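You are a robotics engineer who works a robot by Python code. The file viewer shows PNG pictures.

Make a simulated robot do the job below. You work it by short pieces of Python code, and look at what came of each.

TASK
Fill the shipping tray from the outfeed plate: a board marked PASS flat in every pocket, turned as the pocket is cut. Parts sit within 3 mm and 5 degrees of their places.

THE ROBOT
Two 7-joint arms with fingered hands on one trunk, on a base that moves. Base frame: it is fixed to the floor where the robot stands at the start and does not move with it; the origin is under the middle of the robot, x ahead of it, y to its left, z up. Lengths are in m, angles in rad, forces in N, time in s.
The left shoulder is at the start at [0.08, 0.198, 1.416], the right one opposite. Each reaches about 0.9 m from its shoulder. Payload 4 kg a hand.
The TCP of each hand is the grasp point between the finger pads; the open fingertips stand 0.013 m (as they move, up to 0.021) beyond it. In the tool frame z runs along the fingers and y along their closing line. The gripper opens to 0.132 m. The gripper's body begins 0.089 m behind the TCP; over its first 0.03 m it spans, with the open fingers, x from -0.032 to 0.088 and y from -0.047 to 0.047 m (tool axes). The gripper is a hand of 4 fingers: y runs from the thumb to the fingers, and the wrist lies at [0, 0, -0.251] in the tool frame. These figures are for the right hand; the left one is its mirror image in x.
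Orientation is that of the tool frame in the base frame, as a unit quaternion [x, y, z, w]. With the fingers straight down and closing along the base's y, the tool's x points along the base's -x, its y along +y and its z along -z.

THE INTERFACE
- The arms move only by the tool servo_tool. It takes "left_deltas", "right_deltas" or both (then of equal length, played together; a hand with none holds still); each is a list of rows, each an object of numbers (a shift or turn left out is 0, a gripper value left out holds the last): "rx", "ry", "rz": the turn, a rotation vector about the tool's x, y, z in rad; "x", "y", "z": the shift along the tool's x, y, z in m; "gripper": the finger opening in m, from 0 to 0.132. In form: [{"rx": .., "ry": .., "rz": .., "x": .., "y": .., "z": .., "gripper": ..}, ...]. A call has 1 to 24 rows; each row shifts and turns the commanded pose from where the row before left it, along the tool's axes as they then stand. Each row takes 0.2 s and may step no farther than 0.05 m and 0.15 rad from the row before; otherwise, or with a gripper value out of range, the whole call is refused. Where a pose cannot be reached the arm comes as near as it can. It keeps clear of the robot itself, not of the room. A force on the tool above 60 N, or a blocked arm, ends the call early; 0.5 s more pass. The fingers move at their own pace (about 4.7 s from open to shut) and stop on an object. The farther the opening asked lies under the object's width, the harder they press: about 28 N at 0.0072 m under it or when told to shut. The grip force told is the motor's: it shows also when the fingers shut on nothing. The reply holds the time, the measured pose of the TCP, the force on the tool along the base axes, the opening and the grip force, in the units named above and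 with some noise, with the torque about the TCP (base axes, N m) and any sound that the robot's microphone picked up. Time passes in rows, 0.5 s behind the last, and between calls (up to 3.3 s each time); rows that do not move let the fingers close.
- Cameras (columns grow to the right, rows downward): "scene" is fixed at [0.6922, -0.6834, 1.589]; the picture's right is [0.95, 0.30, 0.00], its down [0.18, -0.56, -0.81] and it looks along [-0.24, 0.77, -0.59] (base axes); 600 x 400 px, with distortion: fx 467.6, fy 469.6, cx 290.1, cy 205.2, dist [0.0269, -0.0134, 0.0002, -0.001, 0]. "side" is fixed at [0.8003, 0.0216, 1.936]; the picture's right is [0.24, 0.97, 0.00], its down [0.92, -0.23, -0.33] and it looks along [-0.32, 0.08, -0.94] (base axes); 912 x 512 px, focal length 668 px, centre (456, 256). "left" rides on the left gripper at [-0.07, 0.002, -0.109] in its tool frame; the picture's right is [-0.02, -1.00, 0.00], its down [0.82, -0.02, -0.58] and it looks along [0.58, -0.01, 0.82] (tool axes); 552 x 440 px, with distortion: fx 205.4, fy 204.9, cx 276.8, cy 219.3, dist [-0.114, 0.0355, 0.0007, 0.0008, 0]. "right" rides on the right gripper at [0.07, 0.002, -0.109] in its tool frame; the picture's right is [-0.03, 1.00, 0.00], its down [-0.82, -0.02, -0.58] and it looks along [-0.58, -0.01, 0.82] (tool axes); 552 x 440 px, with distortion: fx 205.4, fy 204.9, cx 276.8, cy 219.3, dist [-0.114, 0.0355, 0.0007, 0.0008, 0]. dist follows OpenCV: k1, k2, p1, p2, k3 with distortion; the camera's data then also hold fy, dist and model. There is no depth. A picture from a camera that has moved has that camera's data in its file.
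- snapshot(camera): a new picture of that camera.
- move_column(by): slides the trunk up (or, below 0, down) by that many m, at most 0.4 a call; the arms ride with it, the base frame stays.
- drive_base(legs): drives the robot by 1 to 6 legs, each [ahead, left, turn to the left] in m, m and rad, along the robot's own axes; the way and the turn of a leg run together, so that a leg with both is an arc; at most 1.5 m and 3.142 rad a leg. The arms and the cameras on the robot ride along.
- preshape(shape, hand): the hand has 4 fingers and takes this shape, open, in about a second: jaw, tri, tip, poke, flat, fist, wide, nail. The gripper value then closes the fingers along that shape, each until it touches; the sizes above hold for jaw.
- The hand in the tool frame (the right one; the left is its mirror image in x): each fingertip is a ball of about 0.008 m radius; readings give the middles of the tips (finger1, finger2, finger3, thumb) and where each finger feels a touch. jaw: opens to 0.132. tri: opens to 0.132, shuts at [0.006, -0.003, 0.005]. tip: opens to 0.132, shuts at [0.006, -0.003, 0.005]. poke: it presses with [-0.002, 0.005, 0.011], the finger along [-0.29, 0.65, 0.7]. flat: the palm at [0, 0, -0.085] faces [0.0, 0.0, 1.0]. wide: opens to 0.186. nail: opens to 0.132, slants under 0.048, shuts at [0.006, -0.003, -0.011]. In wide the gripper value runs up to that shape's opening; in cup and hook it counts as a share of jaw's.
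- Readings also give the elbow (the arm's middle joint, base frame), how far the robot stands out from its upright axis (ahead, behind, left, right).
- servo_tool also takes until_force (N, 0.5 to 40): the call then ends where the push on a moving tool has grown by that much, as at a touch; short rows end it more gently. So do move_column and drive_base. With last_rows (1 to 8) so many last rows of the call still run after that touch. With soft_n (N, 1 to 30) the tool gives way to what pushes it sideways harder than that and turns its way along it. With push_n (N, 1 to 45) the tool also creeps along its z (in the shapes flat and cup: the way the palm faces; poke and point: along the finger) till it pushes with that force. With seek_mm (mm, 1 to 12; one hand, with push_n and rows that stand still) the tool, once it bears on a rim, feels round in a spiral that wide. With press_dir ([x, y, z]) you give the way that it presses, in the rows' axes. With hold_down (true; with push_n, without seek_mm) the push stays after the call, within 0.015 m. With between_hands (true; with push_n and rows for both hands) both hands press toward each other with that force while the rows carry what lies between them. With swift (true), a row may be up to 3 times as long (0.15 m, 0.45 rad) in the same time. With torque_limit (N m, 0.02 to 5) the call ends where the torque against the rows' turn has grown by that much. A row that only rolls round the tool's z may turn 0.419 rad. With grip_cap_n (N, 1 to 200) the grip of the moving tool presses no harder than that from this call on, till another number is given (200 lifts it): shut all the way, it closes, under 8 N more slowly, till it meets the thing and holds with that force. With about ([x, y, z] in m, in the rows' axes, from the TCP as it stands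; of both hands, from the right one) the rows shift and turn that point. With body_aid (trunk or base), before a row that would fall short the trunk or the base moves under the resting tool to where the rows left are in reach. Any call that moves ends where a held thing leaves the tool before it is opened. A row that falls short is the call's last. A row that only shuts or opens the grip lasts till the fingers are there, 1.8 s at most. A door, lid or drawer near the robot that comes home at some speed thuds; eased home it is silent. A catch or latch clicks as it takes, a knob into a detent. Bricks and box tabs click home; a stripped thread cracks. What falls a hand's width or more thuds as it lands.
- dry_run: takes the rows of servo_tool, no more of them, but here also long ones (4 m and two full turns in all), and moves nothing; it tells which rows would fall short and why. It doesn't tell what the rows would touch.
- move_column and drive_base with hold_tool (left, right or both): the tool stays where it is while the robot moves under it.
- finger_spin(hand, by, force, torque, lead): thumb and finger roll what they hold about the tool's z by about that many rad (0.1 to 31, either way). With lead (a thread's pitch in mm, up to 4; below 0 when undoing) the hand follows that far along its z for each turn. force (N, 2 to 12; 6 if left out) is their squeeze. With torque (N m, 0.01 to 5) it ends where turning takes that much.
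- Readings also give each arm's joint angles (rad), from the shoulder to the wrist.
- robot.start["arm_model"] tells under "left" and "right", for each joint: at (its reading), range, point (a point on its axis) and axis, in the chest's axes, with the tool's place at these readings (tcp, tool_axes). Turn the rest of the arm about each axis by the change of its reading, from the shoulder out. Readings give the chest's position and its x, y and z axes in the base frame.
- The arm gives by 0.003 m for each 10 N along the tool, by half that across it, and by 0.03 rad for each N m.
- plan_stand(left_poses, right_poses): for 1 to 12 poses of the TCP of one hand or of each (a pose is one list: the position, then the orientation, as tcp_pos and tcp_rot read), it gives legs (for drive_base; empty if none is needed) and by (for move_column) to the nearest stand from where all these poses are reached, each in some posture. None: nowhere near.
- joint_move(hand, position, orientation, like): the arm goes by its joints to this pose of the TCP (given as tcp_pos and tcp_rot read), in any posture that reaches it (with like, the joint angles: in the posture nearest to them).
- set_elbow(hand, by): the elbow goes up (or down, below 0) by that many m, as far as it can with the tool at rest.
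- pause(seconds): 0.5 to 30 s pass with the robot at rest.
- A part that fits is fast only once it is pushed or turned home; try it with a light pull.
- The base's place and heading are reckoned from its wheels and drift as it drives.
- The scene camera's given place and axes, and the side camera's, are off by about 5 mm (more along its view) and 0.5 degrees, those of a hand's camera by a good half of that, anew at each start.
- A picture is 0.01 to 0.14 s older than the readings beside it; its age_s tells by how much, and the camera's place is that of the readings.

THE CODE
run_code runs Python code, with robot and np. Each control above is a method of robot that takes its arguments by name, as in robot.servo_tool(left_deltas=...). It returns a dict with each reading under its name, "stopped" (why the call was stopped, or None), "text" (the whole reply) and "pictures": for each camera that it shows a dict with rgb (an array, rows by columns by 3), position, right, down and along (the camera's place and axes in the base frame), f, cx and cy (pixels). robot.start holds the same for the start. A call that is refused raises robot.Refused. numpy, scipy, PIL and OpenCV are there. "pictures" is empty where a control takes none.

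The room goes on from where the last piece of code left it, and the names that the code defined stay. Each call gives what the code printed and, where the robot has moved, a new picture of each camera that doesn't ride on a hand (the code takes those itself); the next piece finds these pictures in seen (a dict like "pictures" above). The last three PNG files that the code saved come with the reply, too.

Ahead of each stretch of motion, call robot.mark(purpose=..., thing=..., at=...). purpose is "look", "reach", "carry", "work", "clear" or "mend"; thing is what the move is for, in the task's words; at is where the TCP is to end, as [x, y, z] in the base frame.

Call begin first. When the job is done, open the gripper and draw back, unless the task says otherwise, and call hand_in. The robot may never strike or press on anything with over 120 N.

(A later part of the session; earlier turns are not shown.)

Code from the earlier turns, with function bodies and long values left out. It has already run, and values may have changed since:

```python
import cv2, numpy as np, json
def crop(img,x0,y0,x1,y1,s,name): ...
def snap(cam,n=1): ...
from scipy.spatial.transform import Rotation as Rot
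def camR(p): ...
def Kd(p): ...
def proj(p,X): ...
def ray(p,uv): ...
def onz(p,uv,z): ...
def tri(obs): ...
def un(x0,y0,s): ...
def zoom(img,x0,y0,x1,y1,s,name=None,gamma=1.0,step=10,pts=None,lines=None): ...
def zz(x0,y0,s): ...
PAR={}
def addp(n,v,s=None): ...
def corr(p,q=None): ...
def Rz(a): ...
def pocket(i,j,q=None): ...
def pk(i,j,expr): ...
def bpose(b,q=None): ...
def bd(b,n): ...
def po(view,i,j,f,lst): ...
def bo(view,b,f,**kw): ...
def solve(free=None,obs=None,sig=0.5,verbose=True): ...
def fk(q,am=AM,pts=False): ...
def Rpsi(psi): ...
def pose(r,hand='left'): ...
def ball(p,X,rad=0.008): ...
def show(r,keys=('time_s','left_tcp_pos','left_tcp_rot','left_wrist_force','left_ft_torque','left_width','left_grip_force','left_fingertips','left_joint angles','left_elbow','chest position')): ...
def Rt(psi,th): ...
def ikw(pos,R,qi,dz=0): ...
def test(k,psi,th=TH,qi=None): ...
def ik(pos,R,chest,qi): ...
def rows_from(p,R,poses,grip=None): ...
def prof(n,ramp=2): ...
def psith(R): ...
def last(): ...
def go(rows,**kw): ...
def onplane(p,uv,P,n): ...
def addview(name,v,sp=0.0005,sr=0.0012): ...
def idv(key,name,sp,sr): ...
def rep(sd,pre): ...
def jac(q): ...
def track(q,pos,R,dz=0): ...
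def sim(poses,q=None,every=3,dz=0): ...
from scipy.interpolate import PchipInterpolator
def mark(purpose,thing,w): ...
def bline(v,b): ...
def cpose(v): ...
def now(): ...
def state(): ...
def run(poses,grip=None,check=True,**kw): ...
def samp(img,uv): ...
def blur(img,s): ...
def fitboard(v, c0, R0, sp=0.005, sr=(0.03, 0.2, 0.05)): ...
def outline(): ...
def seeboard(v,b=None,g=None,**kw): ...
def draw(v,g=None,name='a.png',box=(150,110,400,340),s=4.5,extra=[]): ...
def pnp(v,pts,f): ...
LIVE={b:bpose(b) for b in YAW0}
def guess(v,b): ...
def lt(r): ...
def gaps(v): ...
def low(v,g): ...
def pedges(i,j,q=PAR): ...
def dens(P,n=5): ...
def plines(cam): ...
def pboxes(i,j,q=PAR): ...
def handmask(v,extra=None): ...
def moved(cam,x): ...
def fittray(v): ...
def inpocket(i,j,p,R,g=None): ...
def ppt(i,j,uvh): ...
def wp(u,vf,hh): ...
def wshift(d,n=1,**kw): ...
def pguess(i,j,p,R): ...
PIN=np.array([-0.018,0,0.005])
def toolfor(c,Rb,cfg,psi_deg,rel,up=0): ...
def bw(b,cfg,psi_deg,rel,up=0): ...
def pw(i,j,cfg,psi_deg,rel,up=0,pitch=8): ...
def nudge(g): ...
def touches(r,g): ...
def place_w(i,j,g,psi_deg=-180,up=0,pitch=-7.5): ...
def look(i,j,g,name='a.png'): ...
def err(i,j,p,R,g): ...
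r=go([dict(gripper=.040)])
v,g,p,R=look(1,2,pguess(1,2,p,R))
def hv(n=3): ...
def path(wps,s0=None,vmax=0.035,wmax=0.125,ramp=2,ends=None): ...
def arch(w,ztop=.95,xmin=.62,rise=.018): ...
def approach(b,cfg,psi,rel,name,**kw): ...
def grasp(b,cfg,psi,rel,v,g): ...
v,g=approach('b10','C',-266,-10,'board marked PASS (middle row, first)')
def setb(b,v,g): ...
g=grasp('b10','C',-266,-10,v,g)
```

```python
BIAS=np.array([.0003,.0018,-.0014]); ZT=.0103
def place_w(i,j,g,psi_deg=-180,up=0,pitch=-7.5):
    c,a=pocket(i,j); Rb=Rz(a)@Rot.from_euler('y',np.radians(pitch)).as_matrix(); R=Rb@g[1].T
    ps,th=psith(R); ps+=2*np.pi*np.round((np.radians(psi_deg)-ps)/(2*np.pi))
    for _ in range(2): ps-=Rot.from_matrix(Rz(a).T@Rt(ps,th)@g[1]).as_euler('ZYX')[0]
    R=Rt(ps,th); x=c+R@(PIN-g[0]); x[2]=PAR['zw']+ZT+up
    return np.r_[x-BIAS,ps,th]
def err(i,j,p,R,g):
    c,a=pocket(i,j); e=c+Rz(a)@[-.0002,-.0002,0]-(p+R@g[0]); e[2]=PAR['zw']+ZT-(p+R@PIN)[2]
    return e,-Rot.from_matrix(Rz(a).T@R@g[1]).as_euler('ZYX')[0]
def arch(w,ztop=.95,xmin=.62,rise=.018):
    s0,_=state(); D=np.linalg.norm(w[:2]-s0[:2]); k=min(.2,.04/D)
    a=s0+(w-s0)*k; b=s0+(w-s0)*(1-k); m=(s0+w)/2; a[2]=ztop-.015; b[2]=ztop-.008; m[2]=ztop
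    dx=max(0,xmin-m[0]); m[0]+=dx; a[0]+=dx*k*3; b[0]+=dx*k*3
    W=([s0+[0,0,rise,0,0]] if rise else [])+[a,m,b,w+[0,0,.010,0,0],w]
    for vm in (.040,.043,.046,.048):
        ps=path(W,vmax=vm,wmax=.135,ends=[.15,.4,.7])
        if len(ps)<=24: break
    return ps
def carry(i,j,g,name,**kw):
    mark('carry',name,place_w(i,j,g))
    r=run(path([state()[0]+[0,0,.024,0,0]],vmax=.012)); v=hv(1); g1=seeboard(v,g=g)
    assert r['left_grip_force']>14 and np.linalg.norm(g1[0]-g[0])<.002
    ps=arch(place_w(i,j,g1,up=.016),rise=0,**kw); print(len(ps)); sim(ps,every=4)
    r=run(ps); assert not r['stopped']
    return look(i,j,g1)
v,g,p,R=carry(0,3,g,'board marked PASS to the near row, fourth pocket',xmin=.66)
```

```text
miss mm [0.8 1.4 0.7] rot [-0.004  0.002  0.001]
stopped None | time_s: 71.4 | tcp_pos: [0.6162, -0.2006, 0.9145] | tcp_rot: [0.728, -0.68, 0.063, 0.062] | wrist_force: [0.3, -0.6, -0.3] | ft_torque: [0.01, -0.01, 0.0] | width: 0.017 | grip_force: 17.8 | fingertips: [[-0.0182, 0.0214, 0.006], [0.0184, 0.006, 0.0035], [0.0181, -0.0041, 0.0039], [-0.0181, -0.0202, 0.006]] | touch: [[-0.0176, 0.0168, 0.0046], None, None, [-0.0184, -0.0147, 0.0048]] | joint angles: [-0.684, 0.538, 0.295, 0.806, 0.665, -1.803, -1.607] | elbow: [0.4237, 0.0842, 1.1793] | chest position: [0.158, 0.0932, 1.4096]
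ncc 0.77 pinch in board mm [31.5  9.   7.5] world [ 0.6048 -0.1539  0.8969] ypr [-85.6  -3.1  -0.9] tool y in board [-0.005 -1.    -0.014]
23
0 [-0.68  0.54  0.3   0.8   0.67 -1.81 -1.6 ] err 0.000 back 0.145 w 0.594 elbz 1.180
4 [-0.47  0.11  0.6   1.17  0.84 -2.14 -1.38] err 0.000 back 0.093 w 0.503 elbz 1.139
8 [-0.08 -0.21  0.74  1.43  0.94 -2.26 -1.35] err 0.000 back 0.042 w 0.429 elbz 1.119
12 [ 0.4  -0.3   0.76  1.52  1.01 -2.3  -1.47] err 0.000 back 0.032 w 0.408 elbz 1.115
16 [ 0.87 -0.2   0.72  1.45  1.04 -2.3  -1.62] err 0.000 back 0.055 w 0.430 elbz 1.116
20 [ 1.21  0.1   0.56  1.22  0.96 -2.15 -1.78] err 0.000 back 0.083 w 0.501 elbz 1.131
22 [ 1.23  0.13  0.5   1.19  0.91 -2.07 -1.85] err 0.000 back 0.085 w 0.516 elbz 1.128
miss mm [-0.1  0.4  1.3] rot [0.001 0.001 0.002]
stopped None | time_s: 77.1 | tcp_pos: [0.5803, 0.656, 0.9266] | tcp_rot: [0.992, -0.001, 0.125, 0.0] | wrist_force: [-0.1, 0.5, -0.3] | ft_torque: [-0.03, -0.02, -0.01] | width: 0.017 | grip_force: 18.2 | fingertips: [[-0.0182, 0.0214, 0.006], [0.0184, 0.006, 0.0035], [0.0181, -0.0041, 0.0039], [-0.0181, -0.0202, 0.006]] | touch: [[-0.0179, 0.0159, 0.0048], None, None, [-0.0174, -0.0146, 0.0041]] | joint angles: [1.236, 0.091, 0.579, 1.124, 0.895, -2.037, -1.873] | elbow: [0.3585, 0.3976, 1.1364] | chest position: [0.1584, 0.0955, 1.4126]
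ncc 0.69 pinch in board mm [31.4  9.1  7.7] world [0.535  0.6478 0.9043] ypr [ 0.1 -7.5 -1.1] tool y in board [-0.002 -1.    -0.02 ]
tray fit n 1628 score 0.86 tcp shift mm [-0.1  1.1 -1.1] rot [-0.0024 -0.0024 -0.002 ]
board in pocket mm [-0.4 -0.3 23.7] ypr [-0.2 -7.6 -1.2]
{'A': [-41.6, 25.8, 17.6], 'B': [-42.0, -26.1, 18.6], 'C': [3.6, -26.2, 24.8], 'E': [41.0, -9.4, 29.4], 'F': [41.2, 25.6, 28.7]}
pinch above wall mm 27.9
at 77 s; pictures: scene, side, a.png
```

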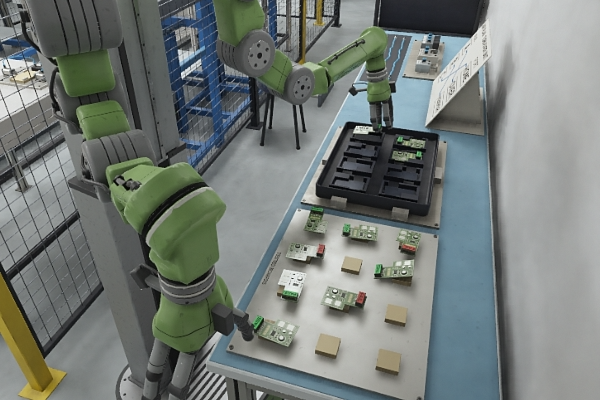

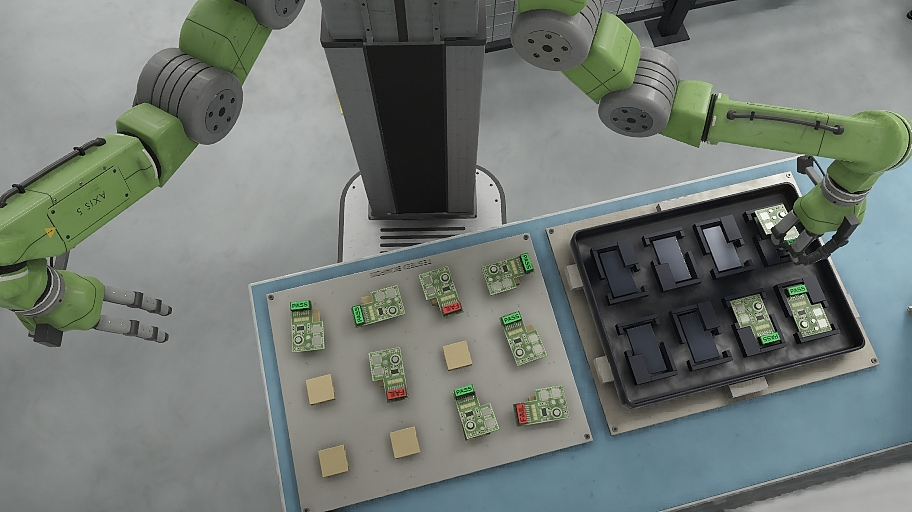

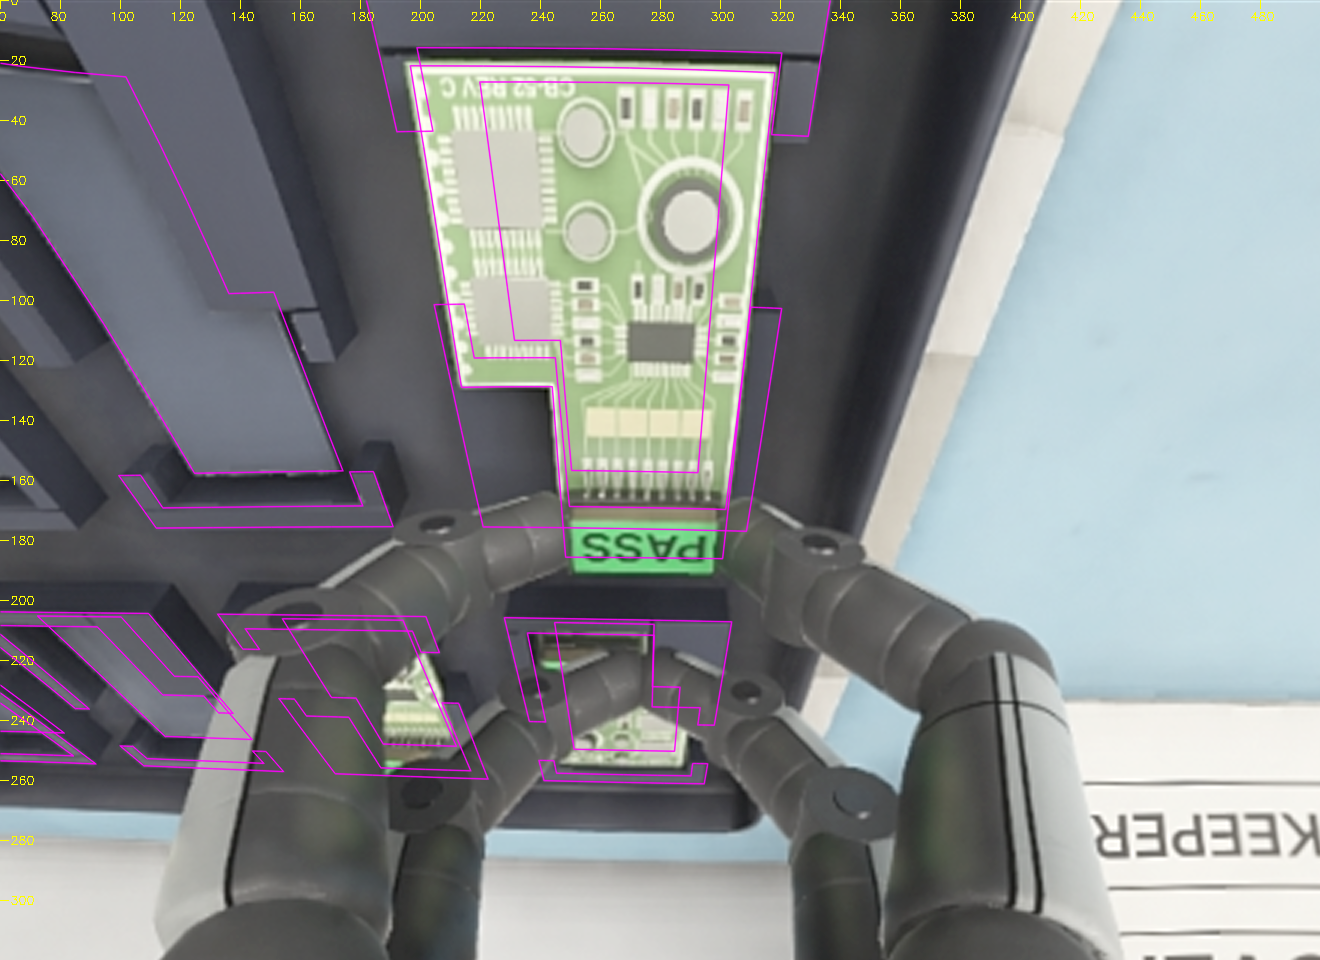

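```python
def meas(i,j,g):
    v=hv(2); g=seeboard(v,g=g); p,R,cam2=fittray(v); inpocket(i,j,p,R,g); e,dy=err(i,j,p,R,g); print('to go mm',(e*1000).round(1),'yaw',round(dy,3)); return g,p,R,e,dy
def put(i,j,g,p,R,name):
    e,dy=err(i,j,p,R,g)
    for k in range(2):
        rows=wshift([e[0],e[1],min(-.001,e[2]+.012)],2)
        if abs(dy)>.008:
            w=R.T@[0,0,dy/2]; rows=[dict(x,rx=float(w[0]),ry=float(w[1]),rz=float(w[2])) for x in rows]
        r=go(rows,about=[float(x) for x in g[0]]); g,p,R,e,dy=meas(i,j,g)
        if np.hypot(e[0],e[1])<.0014: break
    assert np.hypot(e[0],e[1])<.0014 and abs(dy)<.015
    r=go(wshift([e[0]*.7,e[1]*.7,-.0015],1)+wshift([0,0,e[2]+.0015],3),until_force=3.5); show(r)
    g,p,R,e,dy=meas(i,j,g)
    hA=(p+R@(g[0]+g[1]@[-.0418,0,0]))[2]-PAR['zp']-.0016
    assert abs(e[0])<.0012 and abs(e[1])<.0015 and hA<.0045 and e[2]>-.0025,(e,hA)
    return release(i,j,p,R,name)
def release(i,j,p,R,name):
    mark('clear',name,state()[0]+[0,0,.04,0,0])
    r=go([dict(gripper=.040)]); show(r)
    return look(i,j,pguess(i,j,p,R))
v,g,p,R=put(0,3,g,p,R,'board in the near row, fourth pocket')
```

```text
ncc 0.69 pinch in board mm [31.4  9.1  7.8] world [0.5344 0.6464 0.8984] ypr [ 0.  -7.3 -1.1] tool y in board [-0.002 -1.    -0.019]
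tray fit n 1544 score 0.86 tcp shift mm [-0.9  1.8 -1.1] rot [ 0.0008 -0.0049  0.0013]
board in pocket mm [-1.7 -1.  17.6] ypr [-0.1 -7.6 -1. ]
{'A': [-43.0, 25.0, 11.6], 'B': [-43.3, -26.9, 12.5], 'C': [2.3, -27.0, 18.6], 'E': [39.7, -10.1, 23.2], 'F': [39.8, 24.9, 22.6]}
to go mm [  1.5   0.8 -11.6] yaw 0.002
ncc 0.69 pinch in board mm [31.4  9.1  7.8] world [0.535  0.648  0.8972] ypr [ 0.1 -7.3 -1. ] tool y in board [-0.002 -1.    -0.018]
tray fit n 1522 score 0.86 tcp shift mm [ 0.3  2.  -1.5] rot [-0.0017 -0.0004 -0.0023]
board in pocket mm [-0.1  0.9 16.3] ypr [-0.2 -7.3 -1.1]
{'A': [-41.4, 27.0, 10.5], 'B': [-41.7, -24.9, 11.5], 'C': [4.0, -25.1, 17.3], 'E': [41.3, -8.2, 21.8], 'F': [41.5, 26.7, 21.1]}
to go mm [ -0.1  -1.1 -10.2] yaw 0.004
stopped None | time_s: 80.1 | tcp_pos: [0.5816, 0.6572, 0.909] | tcp_rot: [0.992, -0.002, 0.125, 0.0] | wrist_force: [0.3, -0.2, -0.7] | ft_torque: [0.01, 0.02, -0.02] | width: 0.017 | grip_force: 18.4 | fingertips: [[-0.0182, 0.0214, 0.006], [0.0184, 0.006, 0.0035], [0.0181, -0.0041, 0.0039], [-0.0181, -0.0202, 0.006]] | touch: [[-0.0182, 0.0155, 0.0051], None, None, [-0.0177, -0.015, 0.0049]] | joint angles: [1.234, 0.11, 0.538, 1.103, 0.86, -1.969, -1.918] | elbow: [0.3557, 0.3964, 1.1373] | chest position: [0.1584, 0.0957, 1.4126]
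ncc 0.71 pinch in board mm [31.4  9.1  7.7] world [0.5366 0.648  0.8875] ypr [ 0.  -6.6 -0.8] tool y in board [-0.003 -1.    -0.015]
tray fit n 1400 score 0.87 tcp shift mm [-0.6  1.4 -1.5] rot [-0.0035 -0.0026 -0.0005]
board in pocket mm [0.7 0.2 6.5] ypr [-0.2 -6.8 -1. ]
{'A': [-40.7, 26.3, 1.1], 'B': [-41.0, -25.7, 2.0], 'C': [4.7, -25.8, 7.4], 'E': [42.1, -9.0, 11.5], 'F': [42.3, 26.0, 10.9]}
to go mm [-0.9 -0.4  0. ] yaw 0.003
stopped None | time_s: 82.2 | tcp_pos: [0.5815, 0.657, 0.9093] | tcp_rot: [0.992, -0.001, 0.125, 0.0] | wrist_force: [0.0, -0.1, 0.1] | ft_torque: [-0.04, 0.01, -0.01] | width: 0.0425 | grip_force: 0.1 | fingertips: [[-0.0179, 0.0331, 0.0051], [0.0181, 0.0277, 0.004], [0.0178, -0.0279, 0.0051], [-0.0184, -0.0286, 0.0046]] | touch: [[-0.0228, 0.0339, 0.0136], None, None, None] | joint angles: [1.234, 0.11, 0.538, 1.103, 0.86, -1.97, -1.916] | elbow: [0.3557, 0.3964, 1.1373] | chest position: [0.1582, 0.0954, 1.4126]
ncc 0.70 pinch in board mm [30.   8.2 15.6] world [0.537  0.6484 0.8832] ypr [ 0.2 -0.7 -0.7] tool y in board [-0.004 -1.    -0.014]
tray fit n 1528 score 0.85 tcp shift mm [-0.7  1.5 -1.4] rot [-0.0029 -0.0029 -0.0001]
board in pocket mm [1.1 0.6 2.2] ypr [-0.1 -0.8 -0.9]
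{'A': [-40.7, 26.7, 1.2], 'B': [-40.8, -25.3, 2.0], 'C': [5.3, -25.3, 2.7], 'E': [42.9, -8.5, 3.0], 'F': [42.9, 26.5, 2.4]}
pinch above wall mm 10.8
at 82 s; pictures: scene, side, a.png
```

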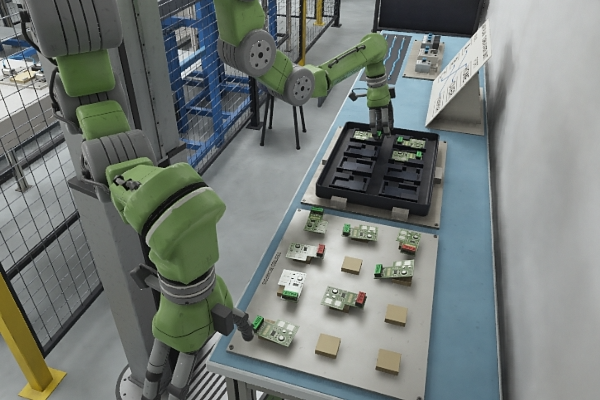

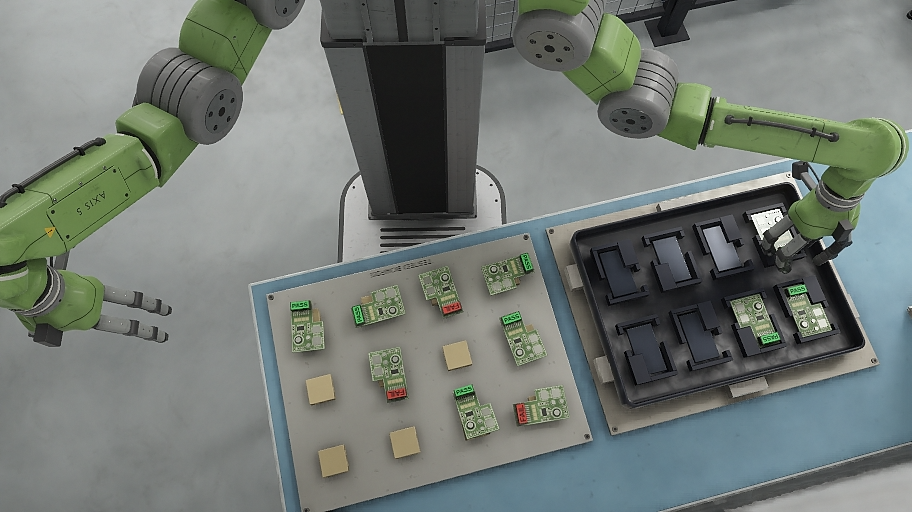

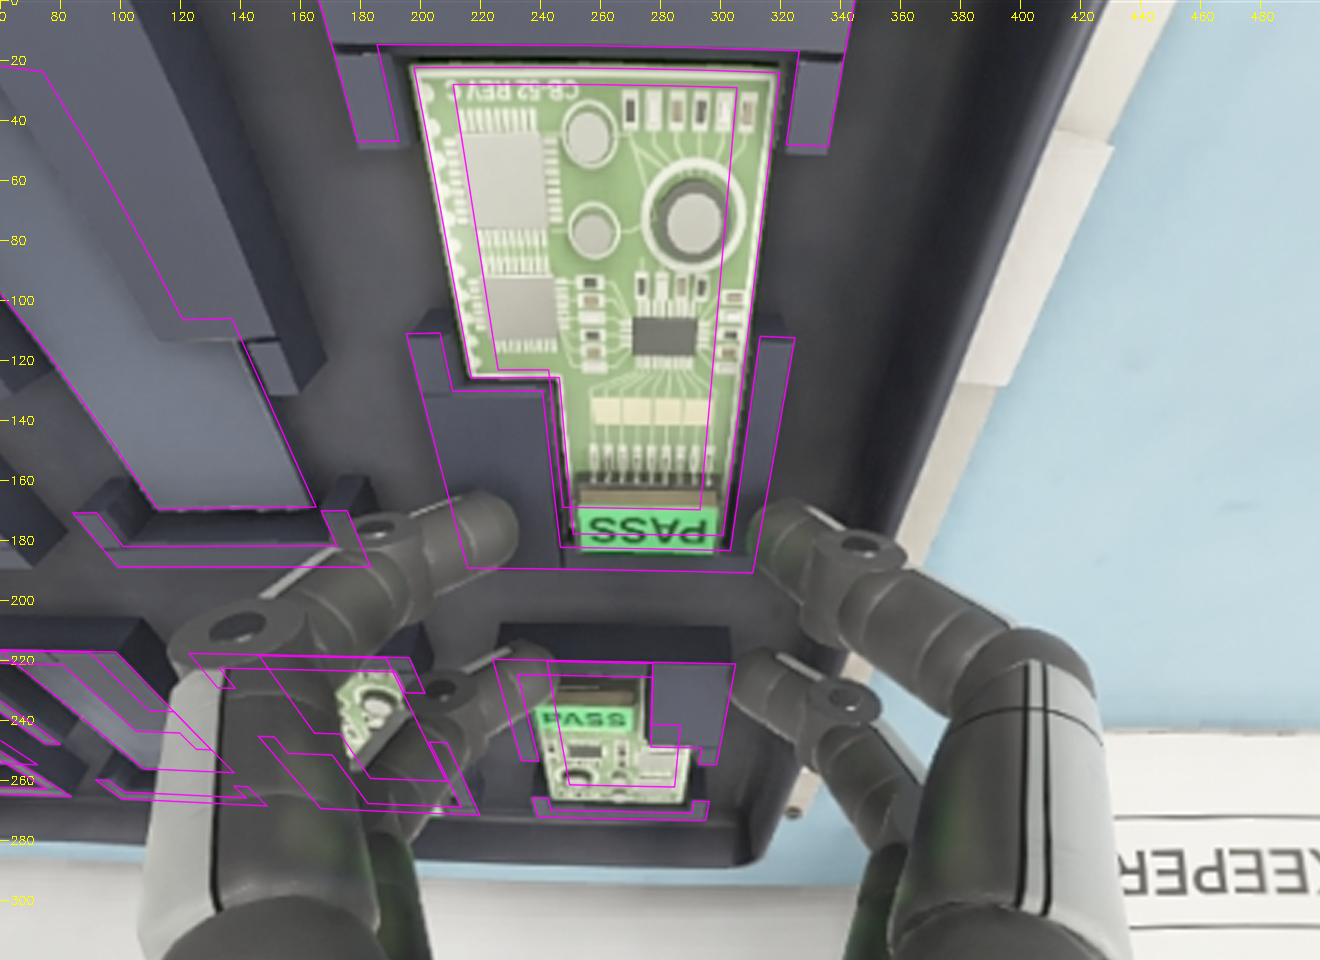

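```python
def err(i,j,p,R,g):
    c,a=pocket(i,j); e=c+Rz(a)@[-.0004,-.0002,0]-(p+R@g[0]); e[2]=PAR['zw']+ZT-(p+R@PIN)[2]
    return e,-Rot.from_matrix(Rz(a).T@R@g[1]).as_euler('ZYX')[0]
v,g=approach('b01','C',-268,-8,'board marked PASS (near row, second)',xmin=.65)
```

```text
24
23 [-0.73 -0.19  0.72  1.29  0.8  -2.1  -1.42] err 0.000 back 0.053 w 0.463 elbz 1.118
miss mm [ 1.6 -0.6 -0.3] rot [ 0.001 -0.009  0.004]
stopped None | time_s: 88.2 | tcp_pos: [0.5045, -0.0784, 0.9079] | tcp_rot: [0.722, -0.688, 0.053, 0.046] | wrist_force: [0.6, -0.2, 0.2] | ft_torque: [-0.04, -0.01, 0.01] | width: 0.0425 | grip_force: 0.0 | fingertips: [[-0.0181, 0.0286, 0.0057], [0.0183, 0.0289, 0.0047], [0.0184, -0.0288, 0.0047], [-0.0187, -0.0286, 0.0047]] | joint angles: [-0.731, -0.243, 0.792, 1.237, 0.757, -2.049, -1.443] | elbow: [0.3212, 0.2082, 1.1251] | chest position: [0.157, 0.0927, 1.4132]
ncc 0.78 pinch in board mm [30.2  7.7 26.1] world [ 0.4964 -0.0338  0.8739] ypr [-87.3  -2.3  -0.8] tool y in board [ 0.    -1.    -0.023]
at 88 s; pictures: scene, side, a.png
```

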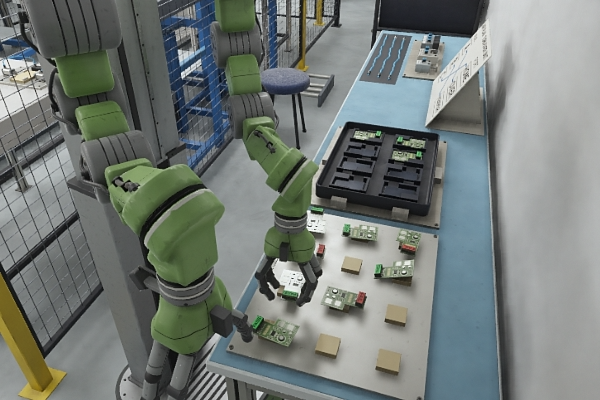

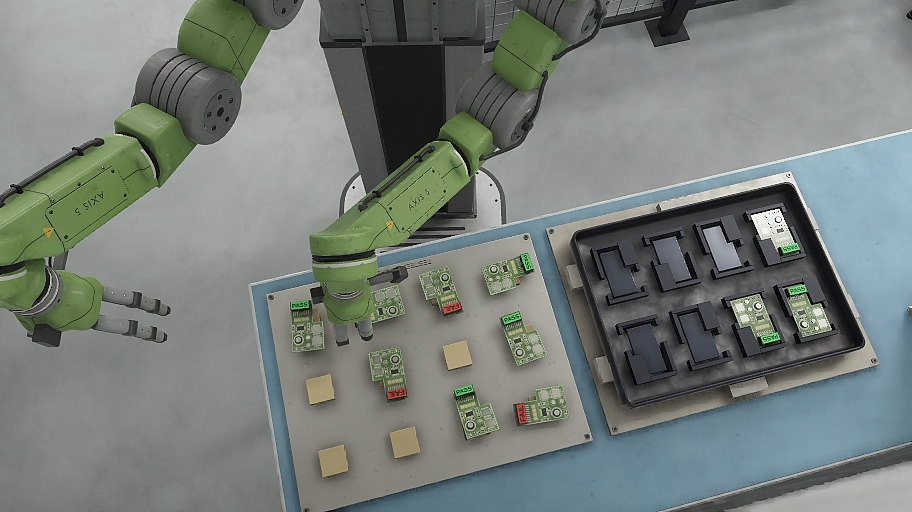

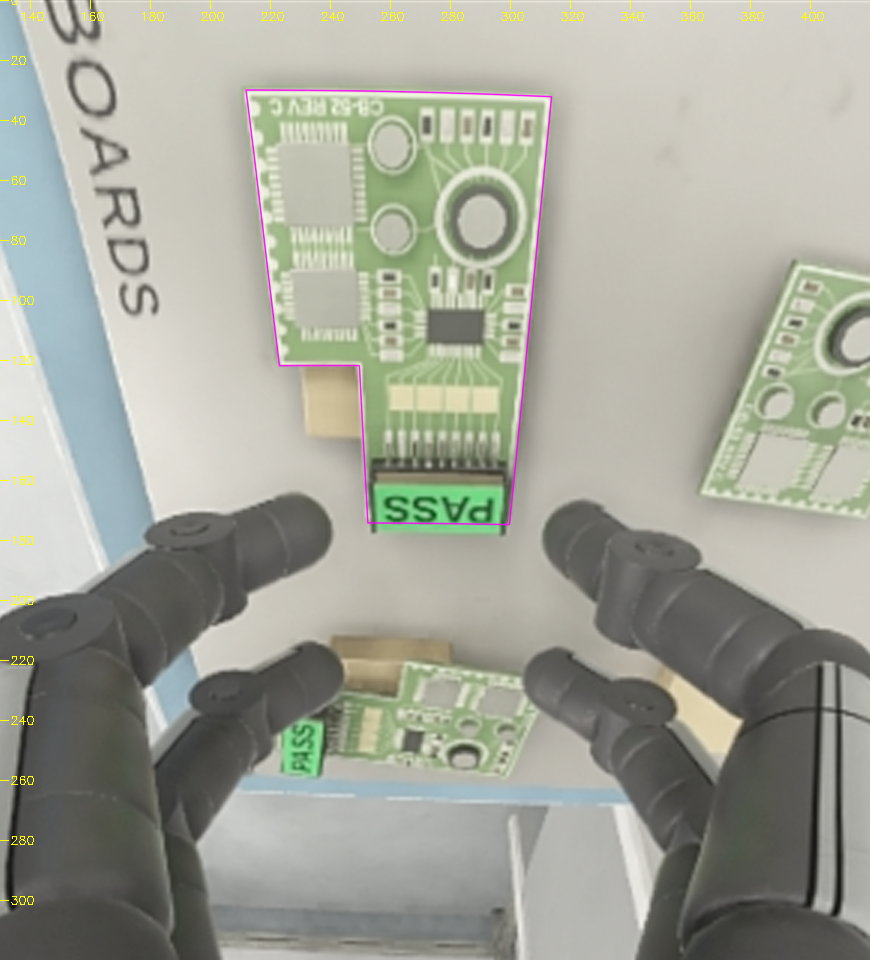

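```python
def okgrip(g):
    x=g[1].T@(PIN-g[0]); assert .027<x[0]<.035 and .005<x[2]<.0098 and last()['left_grip_force']>14,x
g=grasp('b01','C',-268,-8,v,g); okgrip(g)
v,g,p,R=carry(1,0,g,'board marked PASS to the far row, first pocket',xmin=.65)
```

```text
miss mm [-1.8  0.1  0.2] rot [-0.001  0.002 -0.001]
stopped None | time_s: 89.3 | tcp_pos: [0.5032, -0.0813, 0.89] | tcp_rot: [0.721, -0.689, 0.049, 0.05] | wrist_force: [0.2, 0.5, -0.1] | ft_torque: [0.01, 0.01, 0.0] | width: 0.0425 | grip_force: 0.1 | fingertips: [[-0.0181, 0.0286, 0.0057], [0.0183, 0.0289, 0.0047], [0.0184, -0.0288, 0.0047], [-0.0187, -0.0286, 0.0047]] | joint angles: [-0.731, -0.204, 0.719, 1.236, 0.74, -2.002, -1.471] | elbow: [0.3219, 0.2021, 1.1229] | chest position: [0.1571, 0.0926, 1.4132]
ncc 0.76 pinch in board mm [31.2  7.2  9.3] world [ 0.4956 -0.0334  0.8734] ypr [-87.3  -1.2  -0.6] tool y in board [ 0.001 -1.    -0.009]
stopped None | time_s: 92.1 | tcp_pos: [0.5054, -0.0803, 0.8886] | tcp_rot: [0.721, -0.689, 0.049, 0.049] | wrist_force: [-0.4, -0.4, 0.4] | ft_torque: [0.0, -0.01, 0.02] | width: 0.017 | grip_force: 17.7 | fingertips: [[-0.0185, 0.0204, 0.0054], [0.0182, 0.0033, 0.0044], [0.0181, -0.0058, 0.0056], [-0.0187, -0.0199, 0.004]] | touch: [[-0.0185, 0.0158, 0.0049], None, None, [-0.0187, -0.0148, 0.0049]] | joint angles: [-0.728, -0.204, 0.716, 1.236, 0.737, -1.993, -1.478] | elbow: [0.321, 0.2072, 1.122] | chest position: [0.1571, 0.0926, 1.4132]
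ncc 0.74 pinch in board mm [30.5  8.7  6.7] world [ 0.4951 -0.0344  0.8742] ypr [-87.4  -1.9  -1. ] tool y in board [ 0.002 -1.    -0.015]
  touch in board [30.  -7.1  6.6] from ball centre [-0.1  4.6  0.6]
  touch in board [29.8 23.5  7. ] from ball centre [ 0.1 -5.1 -1. ]
miss mm [-0.3  0.3  1.4] rot [-0.001  0.001  0.   ]
stopped None | time_s: 93.3 | tcp_pos: [0.5047, -0.0812, 0.9152] | tcp_rot: [0.721, -0.689, 0.05, 0.05] | wrist_force: [0.6, -0.2, -1.2] | ft_torque: [-0.04, 0.0, 0.0] | width: 0.017 | grip_force: 18.5 | fingertips: [[-0.0185, 0.0204, 0.0054], [0.0182, 0.0033, 0.0044], [0.0181, -0.0058, 0.0056], [-0.0187, -0.0199, 0.004]] | touch: [[-0.0185, 0.0151, 0.0049], None, None, [-0.0179, -0.0154, 0.0052]] | joint angles: [-0.73, -0.225, 0.782, 1.251, 0.785, -2.084, -1.422] | elbow: [0.3231, 0.2038, 1.1268] | chest position: [0.1571, 0.0925, 1.4132]
ncc 0.74 pinch in board mm [30.6  8.7  6.7] world [ 0.4948 -0.0341  0.8991] ypr [-87.4  -3.1  -0.7] tool y in board [ 0.002 -1.    -0.01 ]
17
0 [-0.72 -0.22  0.8   1.25  0.81 -2.12 -1.4 ] err 0.000 back 0.049 w 0.458 elbz 1.125
4 [-0.43 -0.34  0.92  1.34  0.88 -2.23 -1.3 ] err 0.000 back 0.026 w 0.421 elbz 1.130
8 [-0.03 -0.34  0.93  1.34  0.88 -2.22 -1.26] err 0.000 back 0.021 w 0.419 elbz 1.131
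12 [ 0.34 -0.27  0.89  1.29  0.81 -2.13 -1.18] err 0.000 back 0.036 w 0.437 elbz 1.132
16 [ 0.49 -0.18  0.78  1.22  0.71 -1.98 -1.18] err 0.000 back 0.051 w 0.467 elbz 1.127
miss mm [ 3.4  1.5 -0.6] rot [ 0.     0.002 -0.006]
stopped None | time_s: 97.2 | tcp_pos: [0.7162, 0.3817, 0.9227] | tcp_rot: [0.994, 0.0, 0.108, 0.0] | wrist_force: [0.4, -0.3, -0.3] | ft_torque: [0.01, 0.0, -0.01] | width: 0.017 | grip_force: 18.0 | fingertips: [[-0.0185, 0.0204, 0.0054], [0.0182, 0.0033, 0.0044], [0.0181, -0.0058, 0.0056], [-0.0187, -0.0199, 0.004]] | touch: [[-0.0183, 0.0159, 0.0047], None, None, [-0.0181, -0.015, 0.0047]] | joint angles: [0.504, -0.194, 0.822, 1.185, 0.703, -1.96, -1.206] | elbow: [0.3717, 0.2949, 1.1299] | chest position: [0.1577, 0.0941, 1.4097]
ncc 0.70 pinch in board mm [30.4  9.   7.2] world [0.6734 0.3732 0.903 ] ypr [-0.3 -6.8  0.4] tool y in board [ 0.005 -1.     0.007]
tray fit n 792 score 0.92 tcp shift mm [-0.8  1.4 -2. ] rot [ 0.0005 -0.0033  0.0024]
board in pocket mm [ 2.3  1.1 21.4] ypr [-0.4 -7.   0.5]
{'A': [-39.0, 27.3, 16.5], 'B': [-39.3, -24.6, 16.0], 'C': [6.4, -24.9, 21.7], 'E': [43.8, -8.2, 26.4], 'F': [44.0, 26.8, 26.7]}
pinch above wall mm 25.0
at 97 s; pictures: scene, side, a.png
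```

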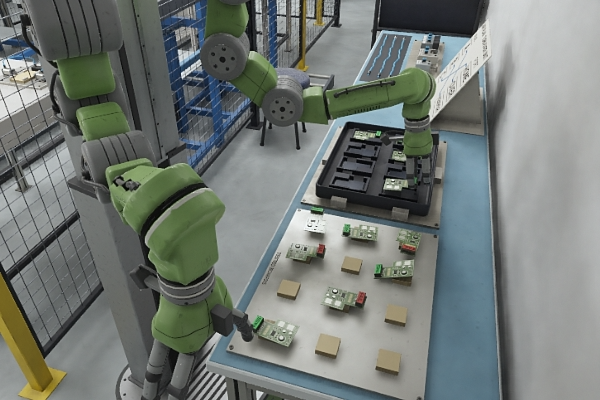

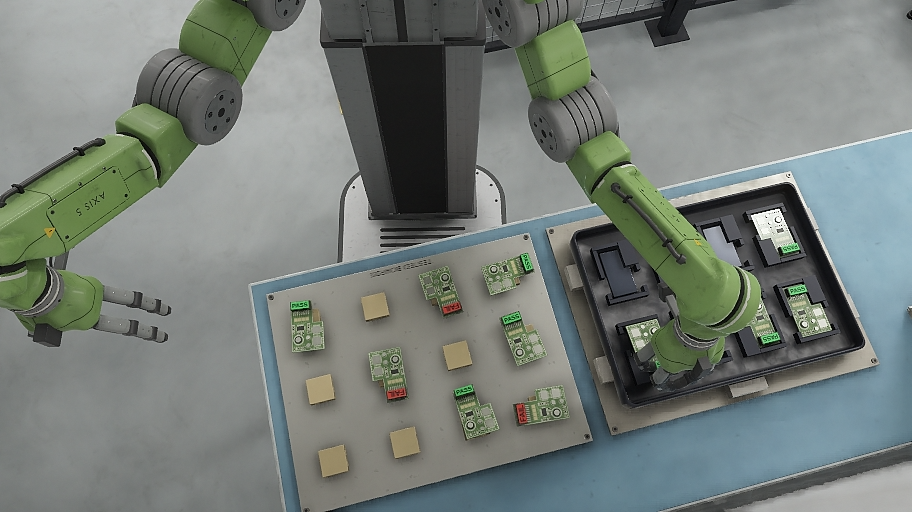

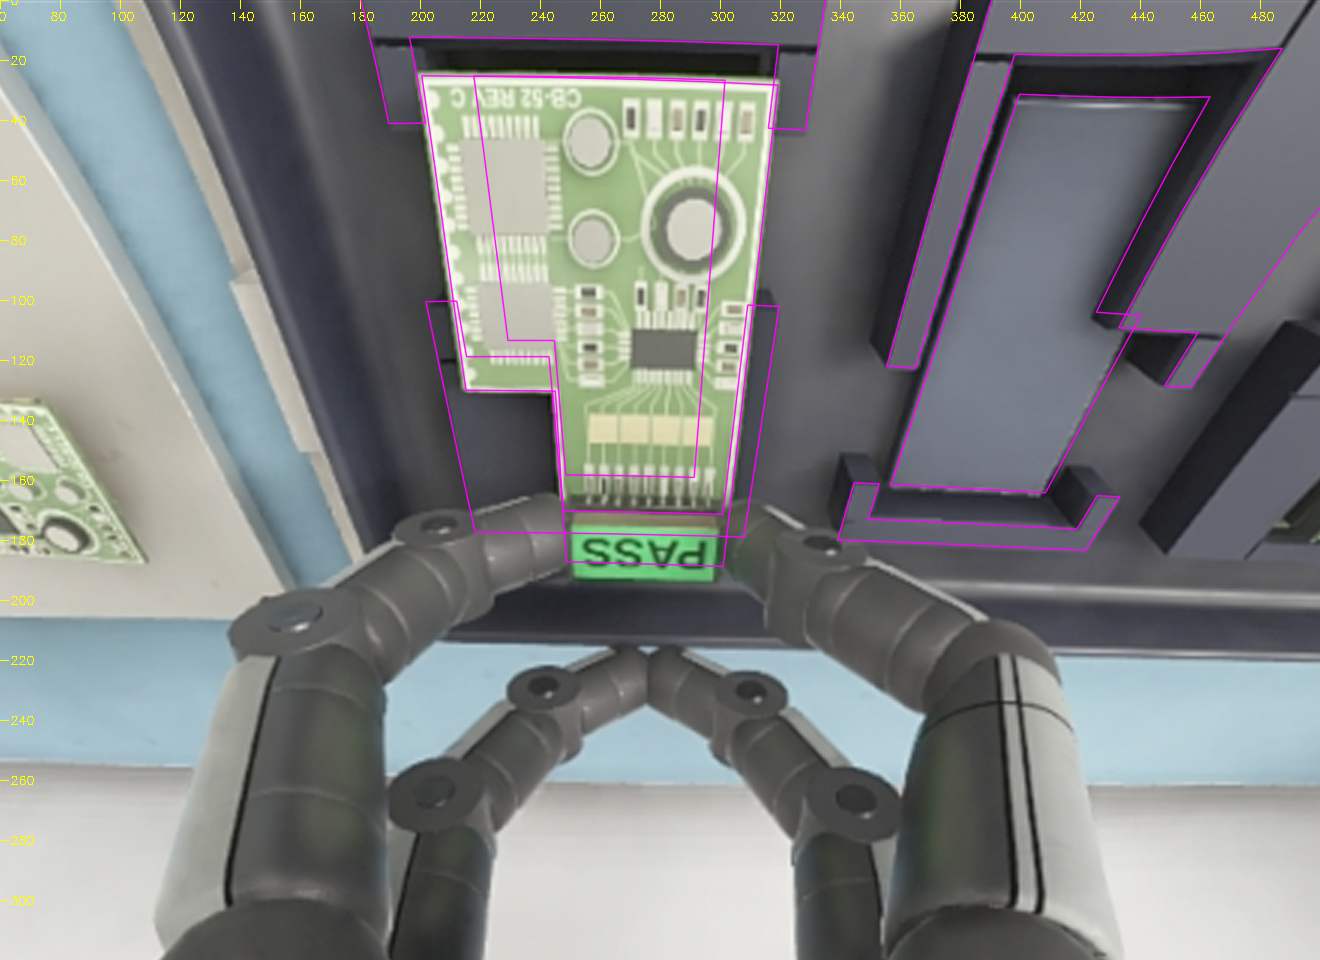

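```python
def put(i,j,g,p,R,name):
    e,dy=err(i,j,p,R,g)
    for k in range(3):
        rows=wshift([e[0]*.75,e[1]*.75,min(-.0007,e[2]+.012)],2)
        if abs(dy)>.008:
            w=R.T@[0,0,dy/2]; rows=[dict(x,rx=float(w[0]),ry=float(w[1]),rz=float(w[2])) for x in rows]
        r=go(rows,about=[float(x) for x in g[0]]); g,p,R,e,dy=meas(i,j,g)
        if np.hypot(e[0],e[1])<.0014: break
    assert np.hypot(e[0],e[1])<.0014 and abs(dy)<.015
    r=go(wshift([e[0]*.6,e[1]*.6,-.0015],1)+wshift([0,0,e[2]+.0015],3),until_force=3.5); show(r)
    g,p,R,e,dy=meas(i,j,g); ST.update(g=g,p=p,R=R)
    hA=(p+R@(g[0]+g[1]@[-.0418,0,0]))[2]-PAR['zp']-.0016
    assert abs(e[0])<.0013 and abs(e[1])<.0015 and hA<.0045 and e[2]>-.0025,(e,hA)
    return release(i,j,p,R,name)
ST={}
v,g,p,R=put(1,0,g,p,R,'board in the far row, first pocket')
```

```text
ncc 0.69 pinch in board mm [30.4  8.5  7.4] world [0.6704 0.3702 0.8988] ypr [-0.4 -6.9 -0.7] tool y in board [ 0.006 -1.    -0.011]
tray fit n 765 score 0.88 tcp shift mm [ 0.3  2.7 -1.3] rot [ 0.0016 -0.0026  0.0042]
board in pocket mm [ 0.4 -0.7 17.9] ypr [-0.4 -7.  -0.6]
{'A': [-40.8, 25.6, 12.5], 'B': [-41.2, -26.4, 13.0], 'C': [4.4, -26.7, 18.7], 'E': [41.8, -10.0, 23.1], 'F': [42.1, 25.0, 22.8]}
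to go mm [ -0.8   0.5 -11.2] yaw 0.007
stopped None | time_s: 99.8 | tcp_pos: [0.7144, 0.3788, 0.9075] | tcp_rot: [0.994, 0.0, 0.108, 0.001] | wrist_force: [0.8, -0.3, -0.4] | ft_torque: [0.01, 0.03, 0.02] | width: 0.016 | grip_force: 17.4 | fingertips: [[-0.018, 0.0199, 0.0052], [0.0182, 0.0033, 0.0044], [0.0181, -0.0058, 0.0056], [-0.0173, -0.0202, 0.0055]] | touch: [[-0.0183, 0.0154, 0.0054], None, None, [-0.0192, -0.0159, 0.005]] | joint angles: [0.499, -0.199, 0.792, 1.185, 0.677, -1.909, -1.23] | elbow: [0.3641, 0.295, 1.1241] | chest position: [0.1579, 0.0941, 1.4097]
ncc 0.65 pinch in board mm [30.1  8.5  7.4] world [0.6683 0.3703 0.8895] ypr [-0.3 -2.6 -0.9] tool y in board [ 0.004 -1.    -0.017]
tray fit n 723 score 0.90 tcp shift mm [ 0.2  1.9 -0.6] rot [-0.0004 -0.0055  0.0027]
board in pocket mm [-1.7 -1.3  9.2] ypr [-0.3 -3.  -1. ]
{'A': [-43.3, 24.9, 6.6], 'B': [-43.6, -27.0, 7.5], 'C': [2.3, -27.3, 9.9], 'E': [39.9, -10.5, 11.5], 'F': [40.2, 24.4, 10.9]}
to go mm [ 1.3  1.1 -0.3] yaw 0.006
Traceback (most recent call last):
  File "code54", line 17, in <module>
    v,g,p,R=put(1,0,g,p,R,'board in the far row, first pocket')
            ~~~^^^^^^^^^^^^^^^^^^^^^^^^^^^^^^^^^^^^^^^^^^^^^^^^
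  File "code54", line 14, in put
    assert abs(e[0])<.0013 and abs(e[1])<.0015 and hA<.0045 and e[2]>-.0025,(e,hA)
           ^^^^^^^^^^^^^^^^^^^^^^^^^^^^^^^^^^^^^^^^^^^^^^^^^^^^^^^^^^^^^^^^
AssertionError: (array([ 0.0013,  0.0011, -0.0003]), np.float64(0.007073118959648063))
at 100 s; pictures: scene, side
```

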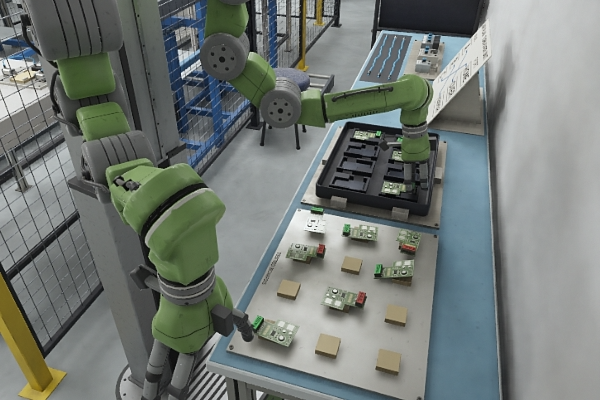

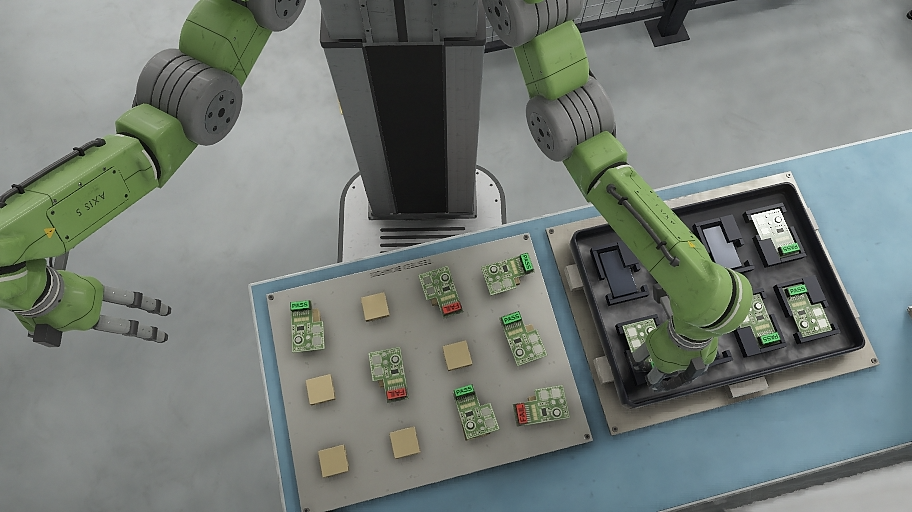

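```python
g,p,R=ST['g'],ST['p'],ST['R']
def tip(i,j,d,deg,n=3):
    c,a=pocket(i,j); p_,R_=now(); w=R_.T@Rz(a)@[0,np.radians(deg)/n,0]
    return go(wshift(d,1)+[dict(rx=float(w[0]),ry=float(w[1]),rz=float(w[2]))]*n,about=[float(x) for x in PIN])
r=tip(1,0,[.0009,.0007,0],-4); show(r)
v,g,p,R=look(1,0,g)
```

```text
stopped None | time_s: 100.8 | tcp_pos: [0.715, 0.3793, 0.9095] | tcp_rot: [0.99, 0.0, 0.142, -0.001] | wrist_force: [0.2, -0.5, -0.1] | ft_torque: [-0.03, 0.01, 0.01] | width: 0.016 | grip_force: 17.6 | fingertips: [[-0.018, 0.0199, 0.0052], [0.0182, 0.0033, 0.0044], [0.0181, -0.0058, 0.0056], [-0.0177, -0.021, 0.0049]] | touch: [[-0.0177, 0.0149, 0.0054], None, None, [-0.0182, -0.016, 0.0051]] | joint angles: [0.511, -0.248, 0.782, 1.253, 0.656, -1.829, -1.279] | elbow: [0.3498, 0.2896, 1.1207] | chest position: [0.1573, 0.0941, 1.4097]
ncc 0.67 pinch in board mm [30.4  8.3  7.1] world [0.6709 0.371  0.8878] ypr [-0.2 -7.9 -1. ] tool y in board [ 0.004 -1.    -0.02 ]
tray fit n 714 score 0.89 tcp shift mm [-0.2  2.5 -0.7] rot [ 0.0002 -0.0035  0.0079]
board in pocket mm [ 0.5 -0.3  7.5] ypr [ 0.  -8.1 -0.9]
{'A': [-40.8, 25.7, 1.2], 'B': [-40.9, -26.2, 2.1], 'C': [4.6, -26.2, 8.6], 'E': [41.8, -9.3, 13.6], 'F': [41.9, 25.7, 13.0]}
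pinch above wall mm 11.3
at 101 s; pictures: scene, side, a.png
```

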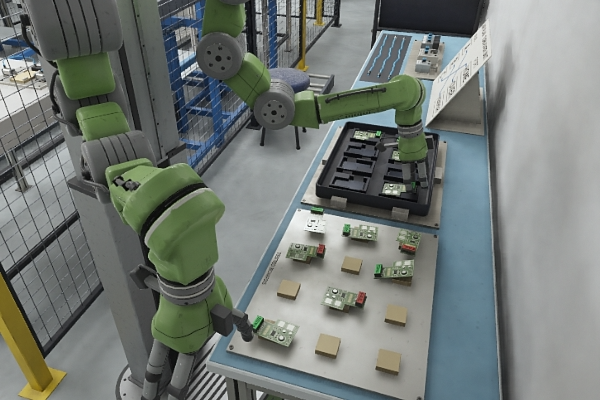

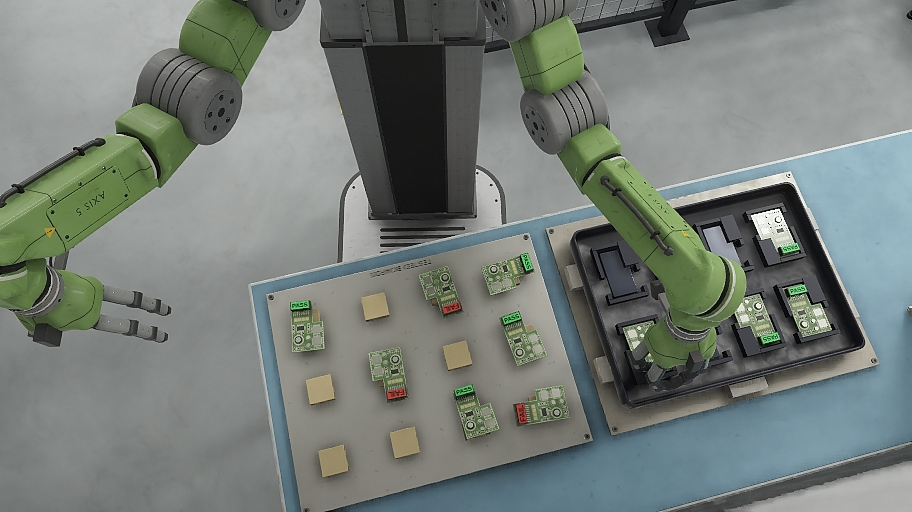

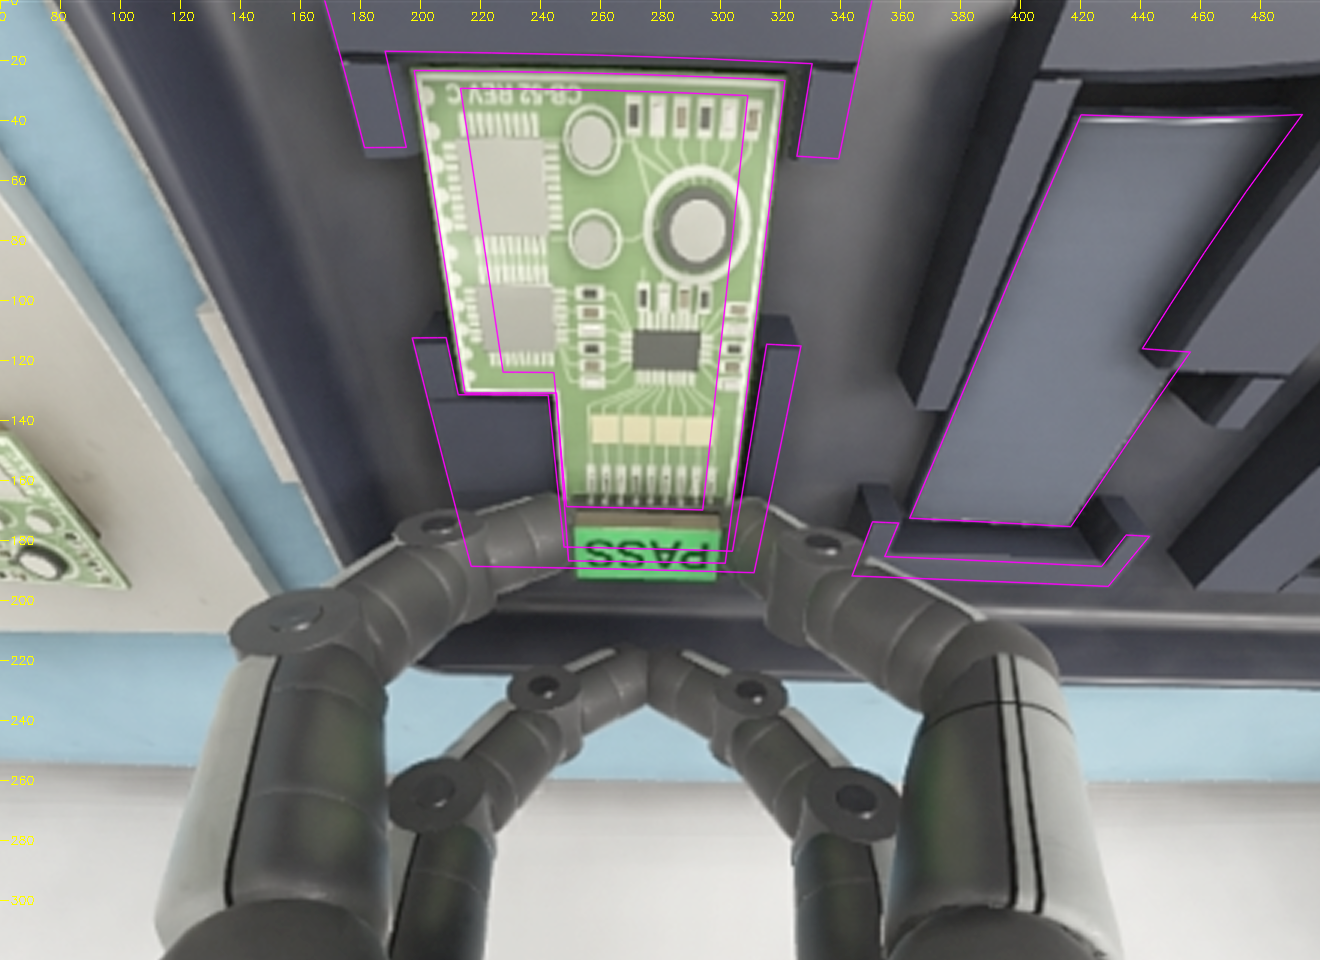

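```python
r=go(wshift([-.0002,0,-.0012],1)); g,p,R,e,dy=meas(1,0,g)
assert abs(e[0])<.0013 and abs(e[1])<.0015
v,g,p,R=release(1,0,p,R,'board in the far row, first pocket')
```

```text
ncc 0.67 pinch in board mm [30.4  8.4  7.1] world [0.671  0.3713 0.8871] ypr [-0.4 -7.1 -0.8] tool y in board [ 0.005 -1.    -0.018]
tray fit n 710 score 0.89 tcp shift mm [-0.6  1.9 -0.5] rot [ 0.0012 -0.0046  0.005 ]
board in pocket mm [ 0.2 -0.4  6.9] ypr [-0.3 -7.3 -0.7]
{'A': [-41.1, 25.8, 1.3], 'B': [-41.5, -26.1, 1.9], 'C': [4.1, -26.4, 7.8], 'E': [41.5, -9.6, 12.4], 'F': [41.8, 25.4, 11.9]}
to go mm [-0.6  0.2 -0.1] yaw 0.006
stopped None | time_s: 102.7 | tcp_pos: [0.7147, 0.3793, 0.9092] | tcp_rot: [0.99, 0.0, 0.142, 0.0] | wrist_force: [-0.1, 1.8, 2.5] | ft_torque: [-0.07, 0.03, -0.04] | width: 0.045 | grip_force: 0.0 | fingertips: [[-0.0177, 0.0374, 0.0045], [0.0181, 0.0279, 0.0051], [0.0171, -0.0282, 0.0047], [-0.0189, -0.0297, 0.0046]] | touch: [[-0.0235, 0.0368, 0.0134], None, None, None] | joint angles: [0.511, -0.244, 0.78, 1.25, 0.658, -1.827, -1.281] | elbow: [0.3498, 0.2896, 1.1207] | chest position: [0.1574, 0.0945, 1.4095]
ncc 0.70 pinch in board mm [28.6  8.1 15.3] world [0.6714 0.3712 0.8846] ypr [-0.5 -0.2 -0.8] tool y in board [ 0.009 -1.    -0.014]
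tray fit n 723 score 0.86 tcp shift mm [-0.2  2.3 -2.5] rot [ 0.0001 -0.0019  0.0079]
board in pocket mm [ 1.  -0.3  2.6] ypr [-0.3 -0.3 -0.8]
{'A': [-40.7, 25.9, 2.0], 'B': [-40.9, -26.1, 2.7], 'C': [5.1, -26.3, 3.0], 'E': [42.7, -9.5, 2.9], 'F': [42.9, 25.5, 2.4]}
pinch above wall mm 10.5
at 103 s; pictures: scene, side, a.png
```

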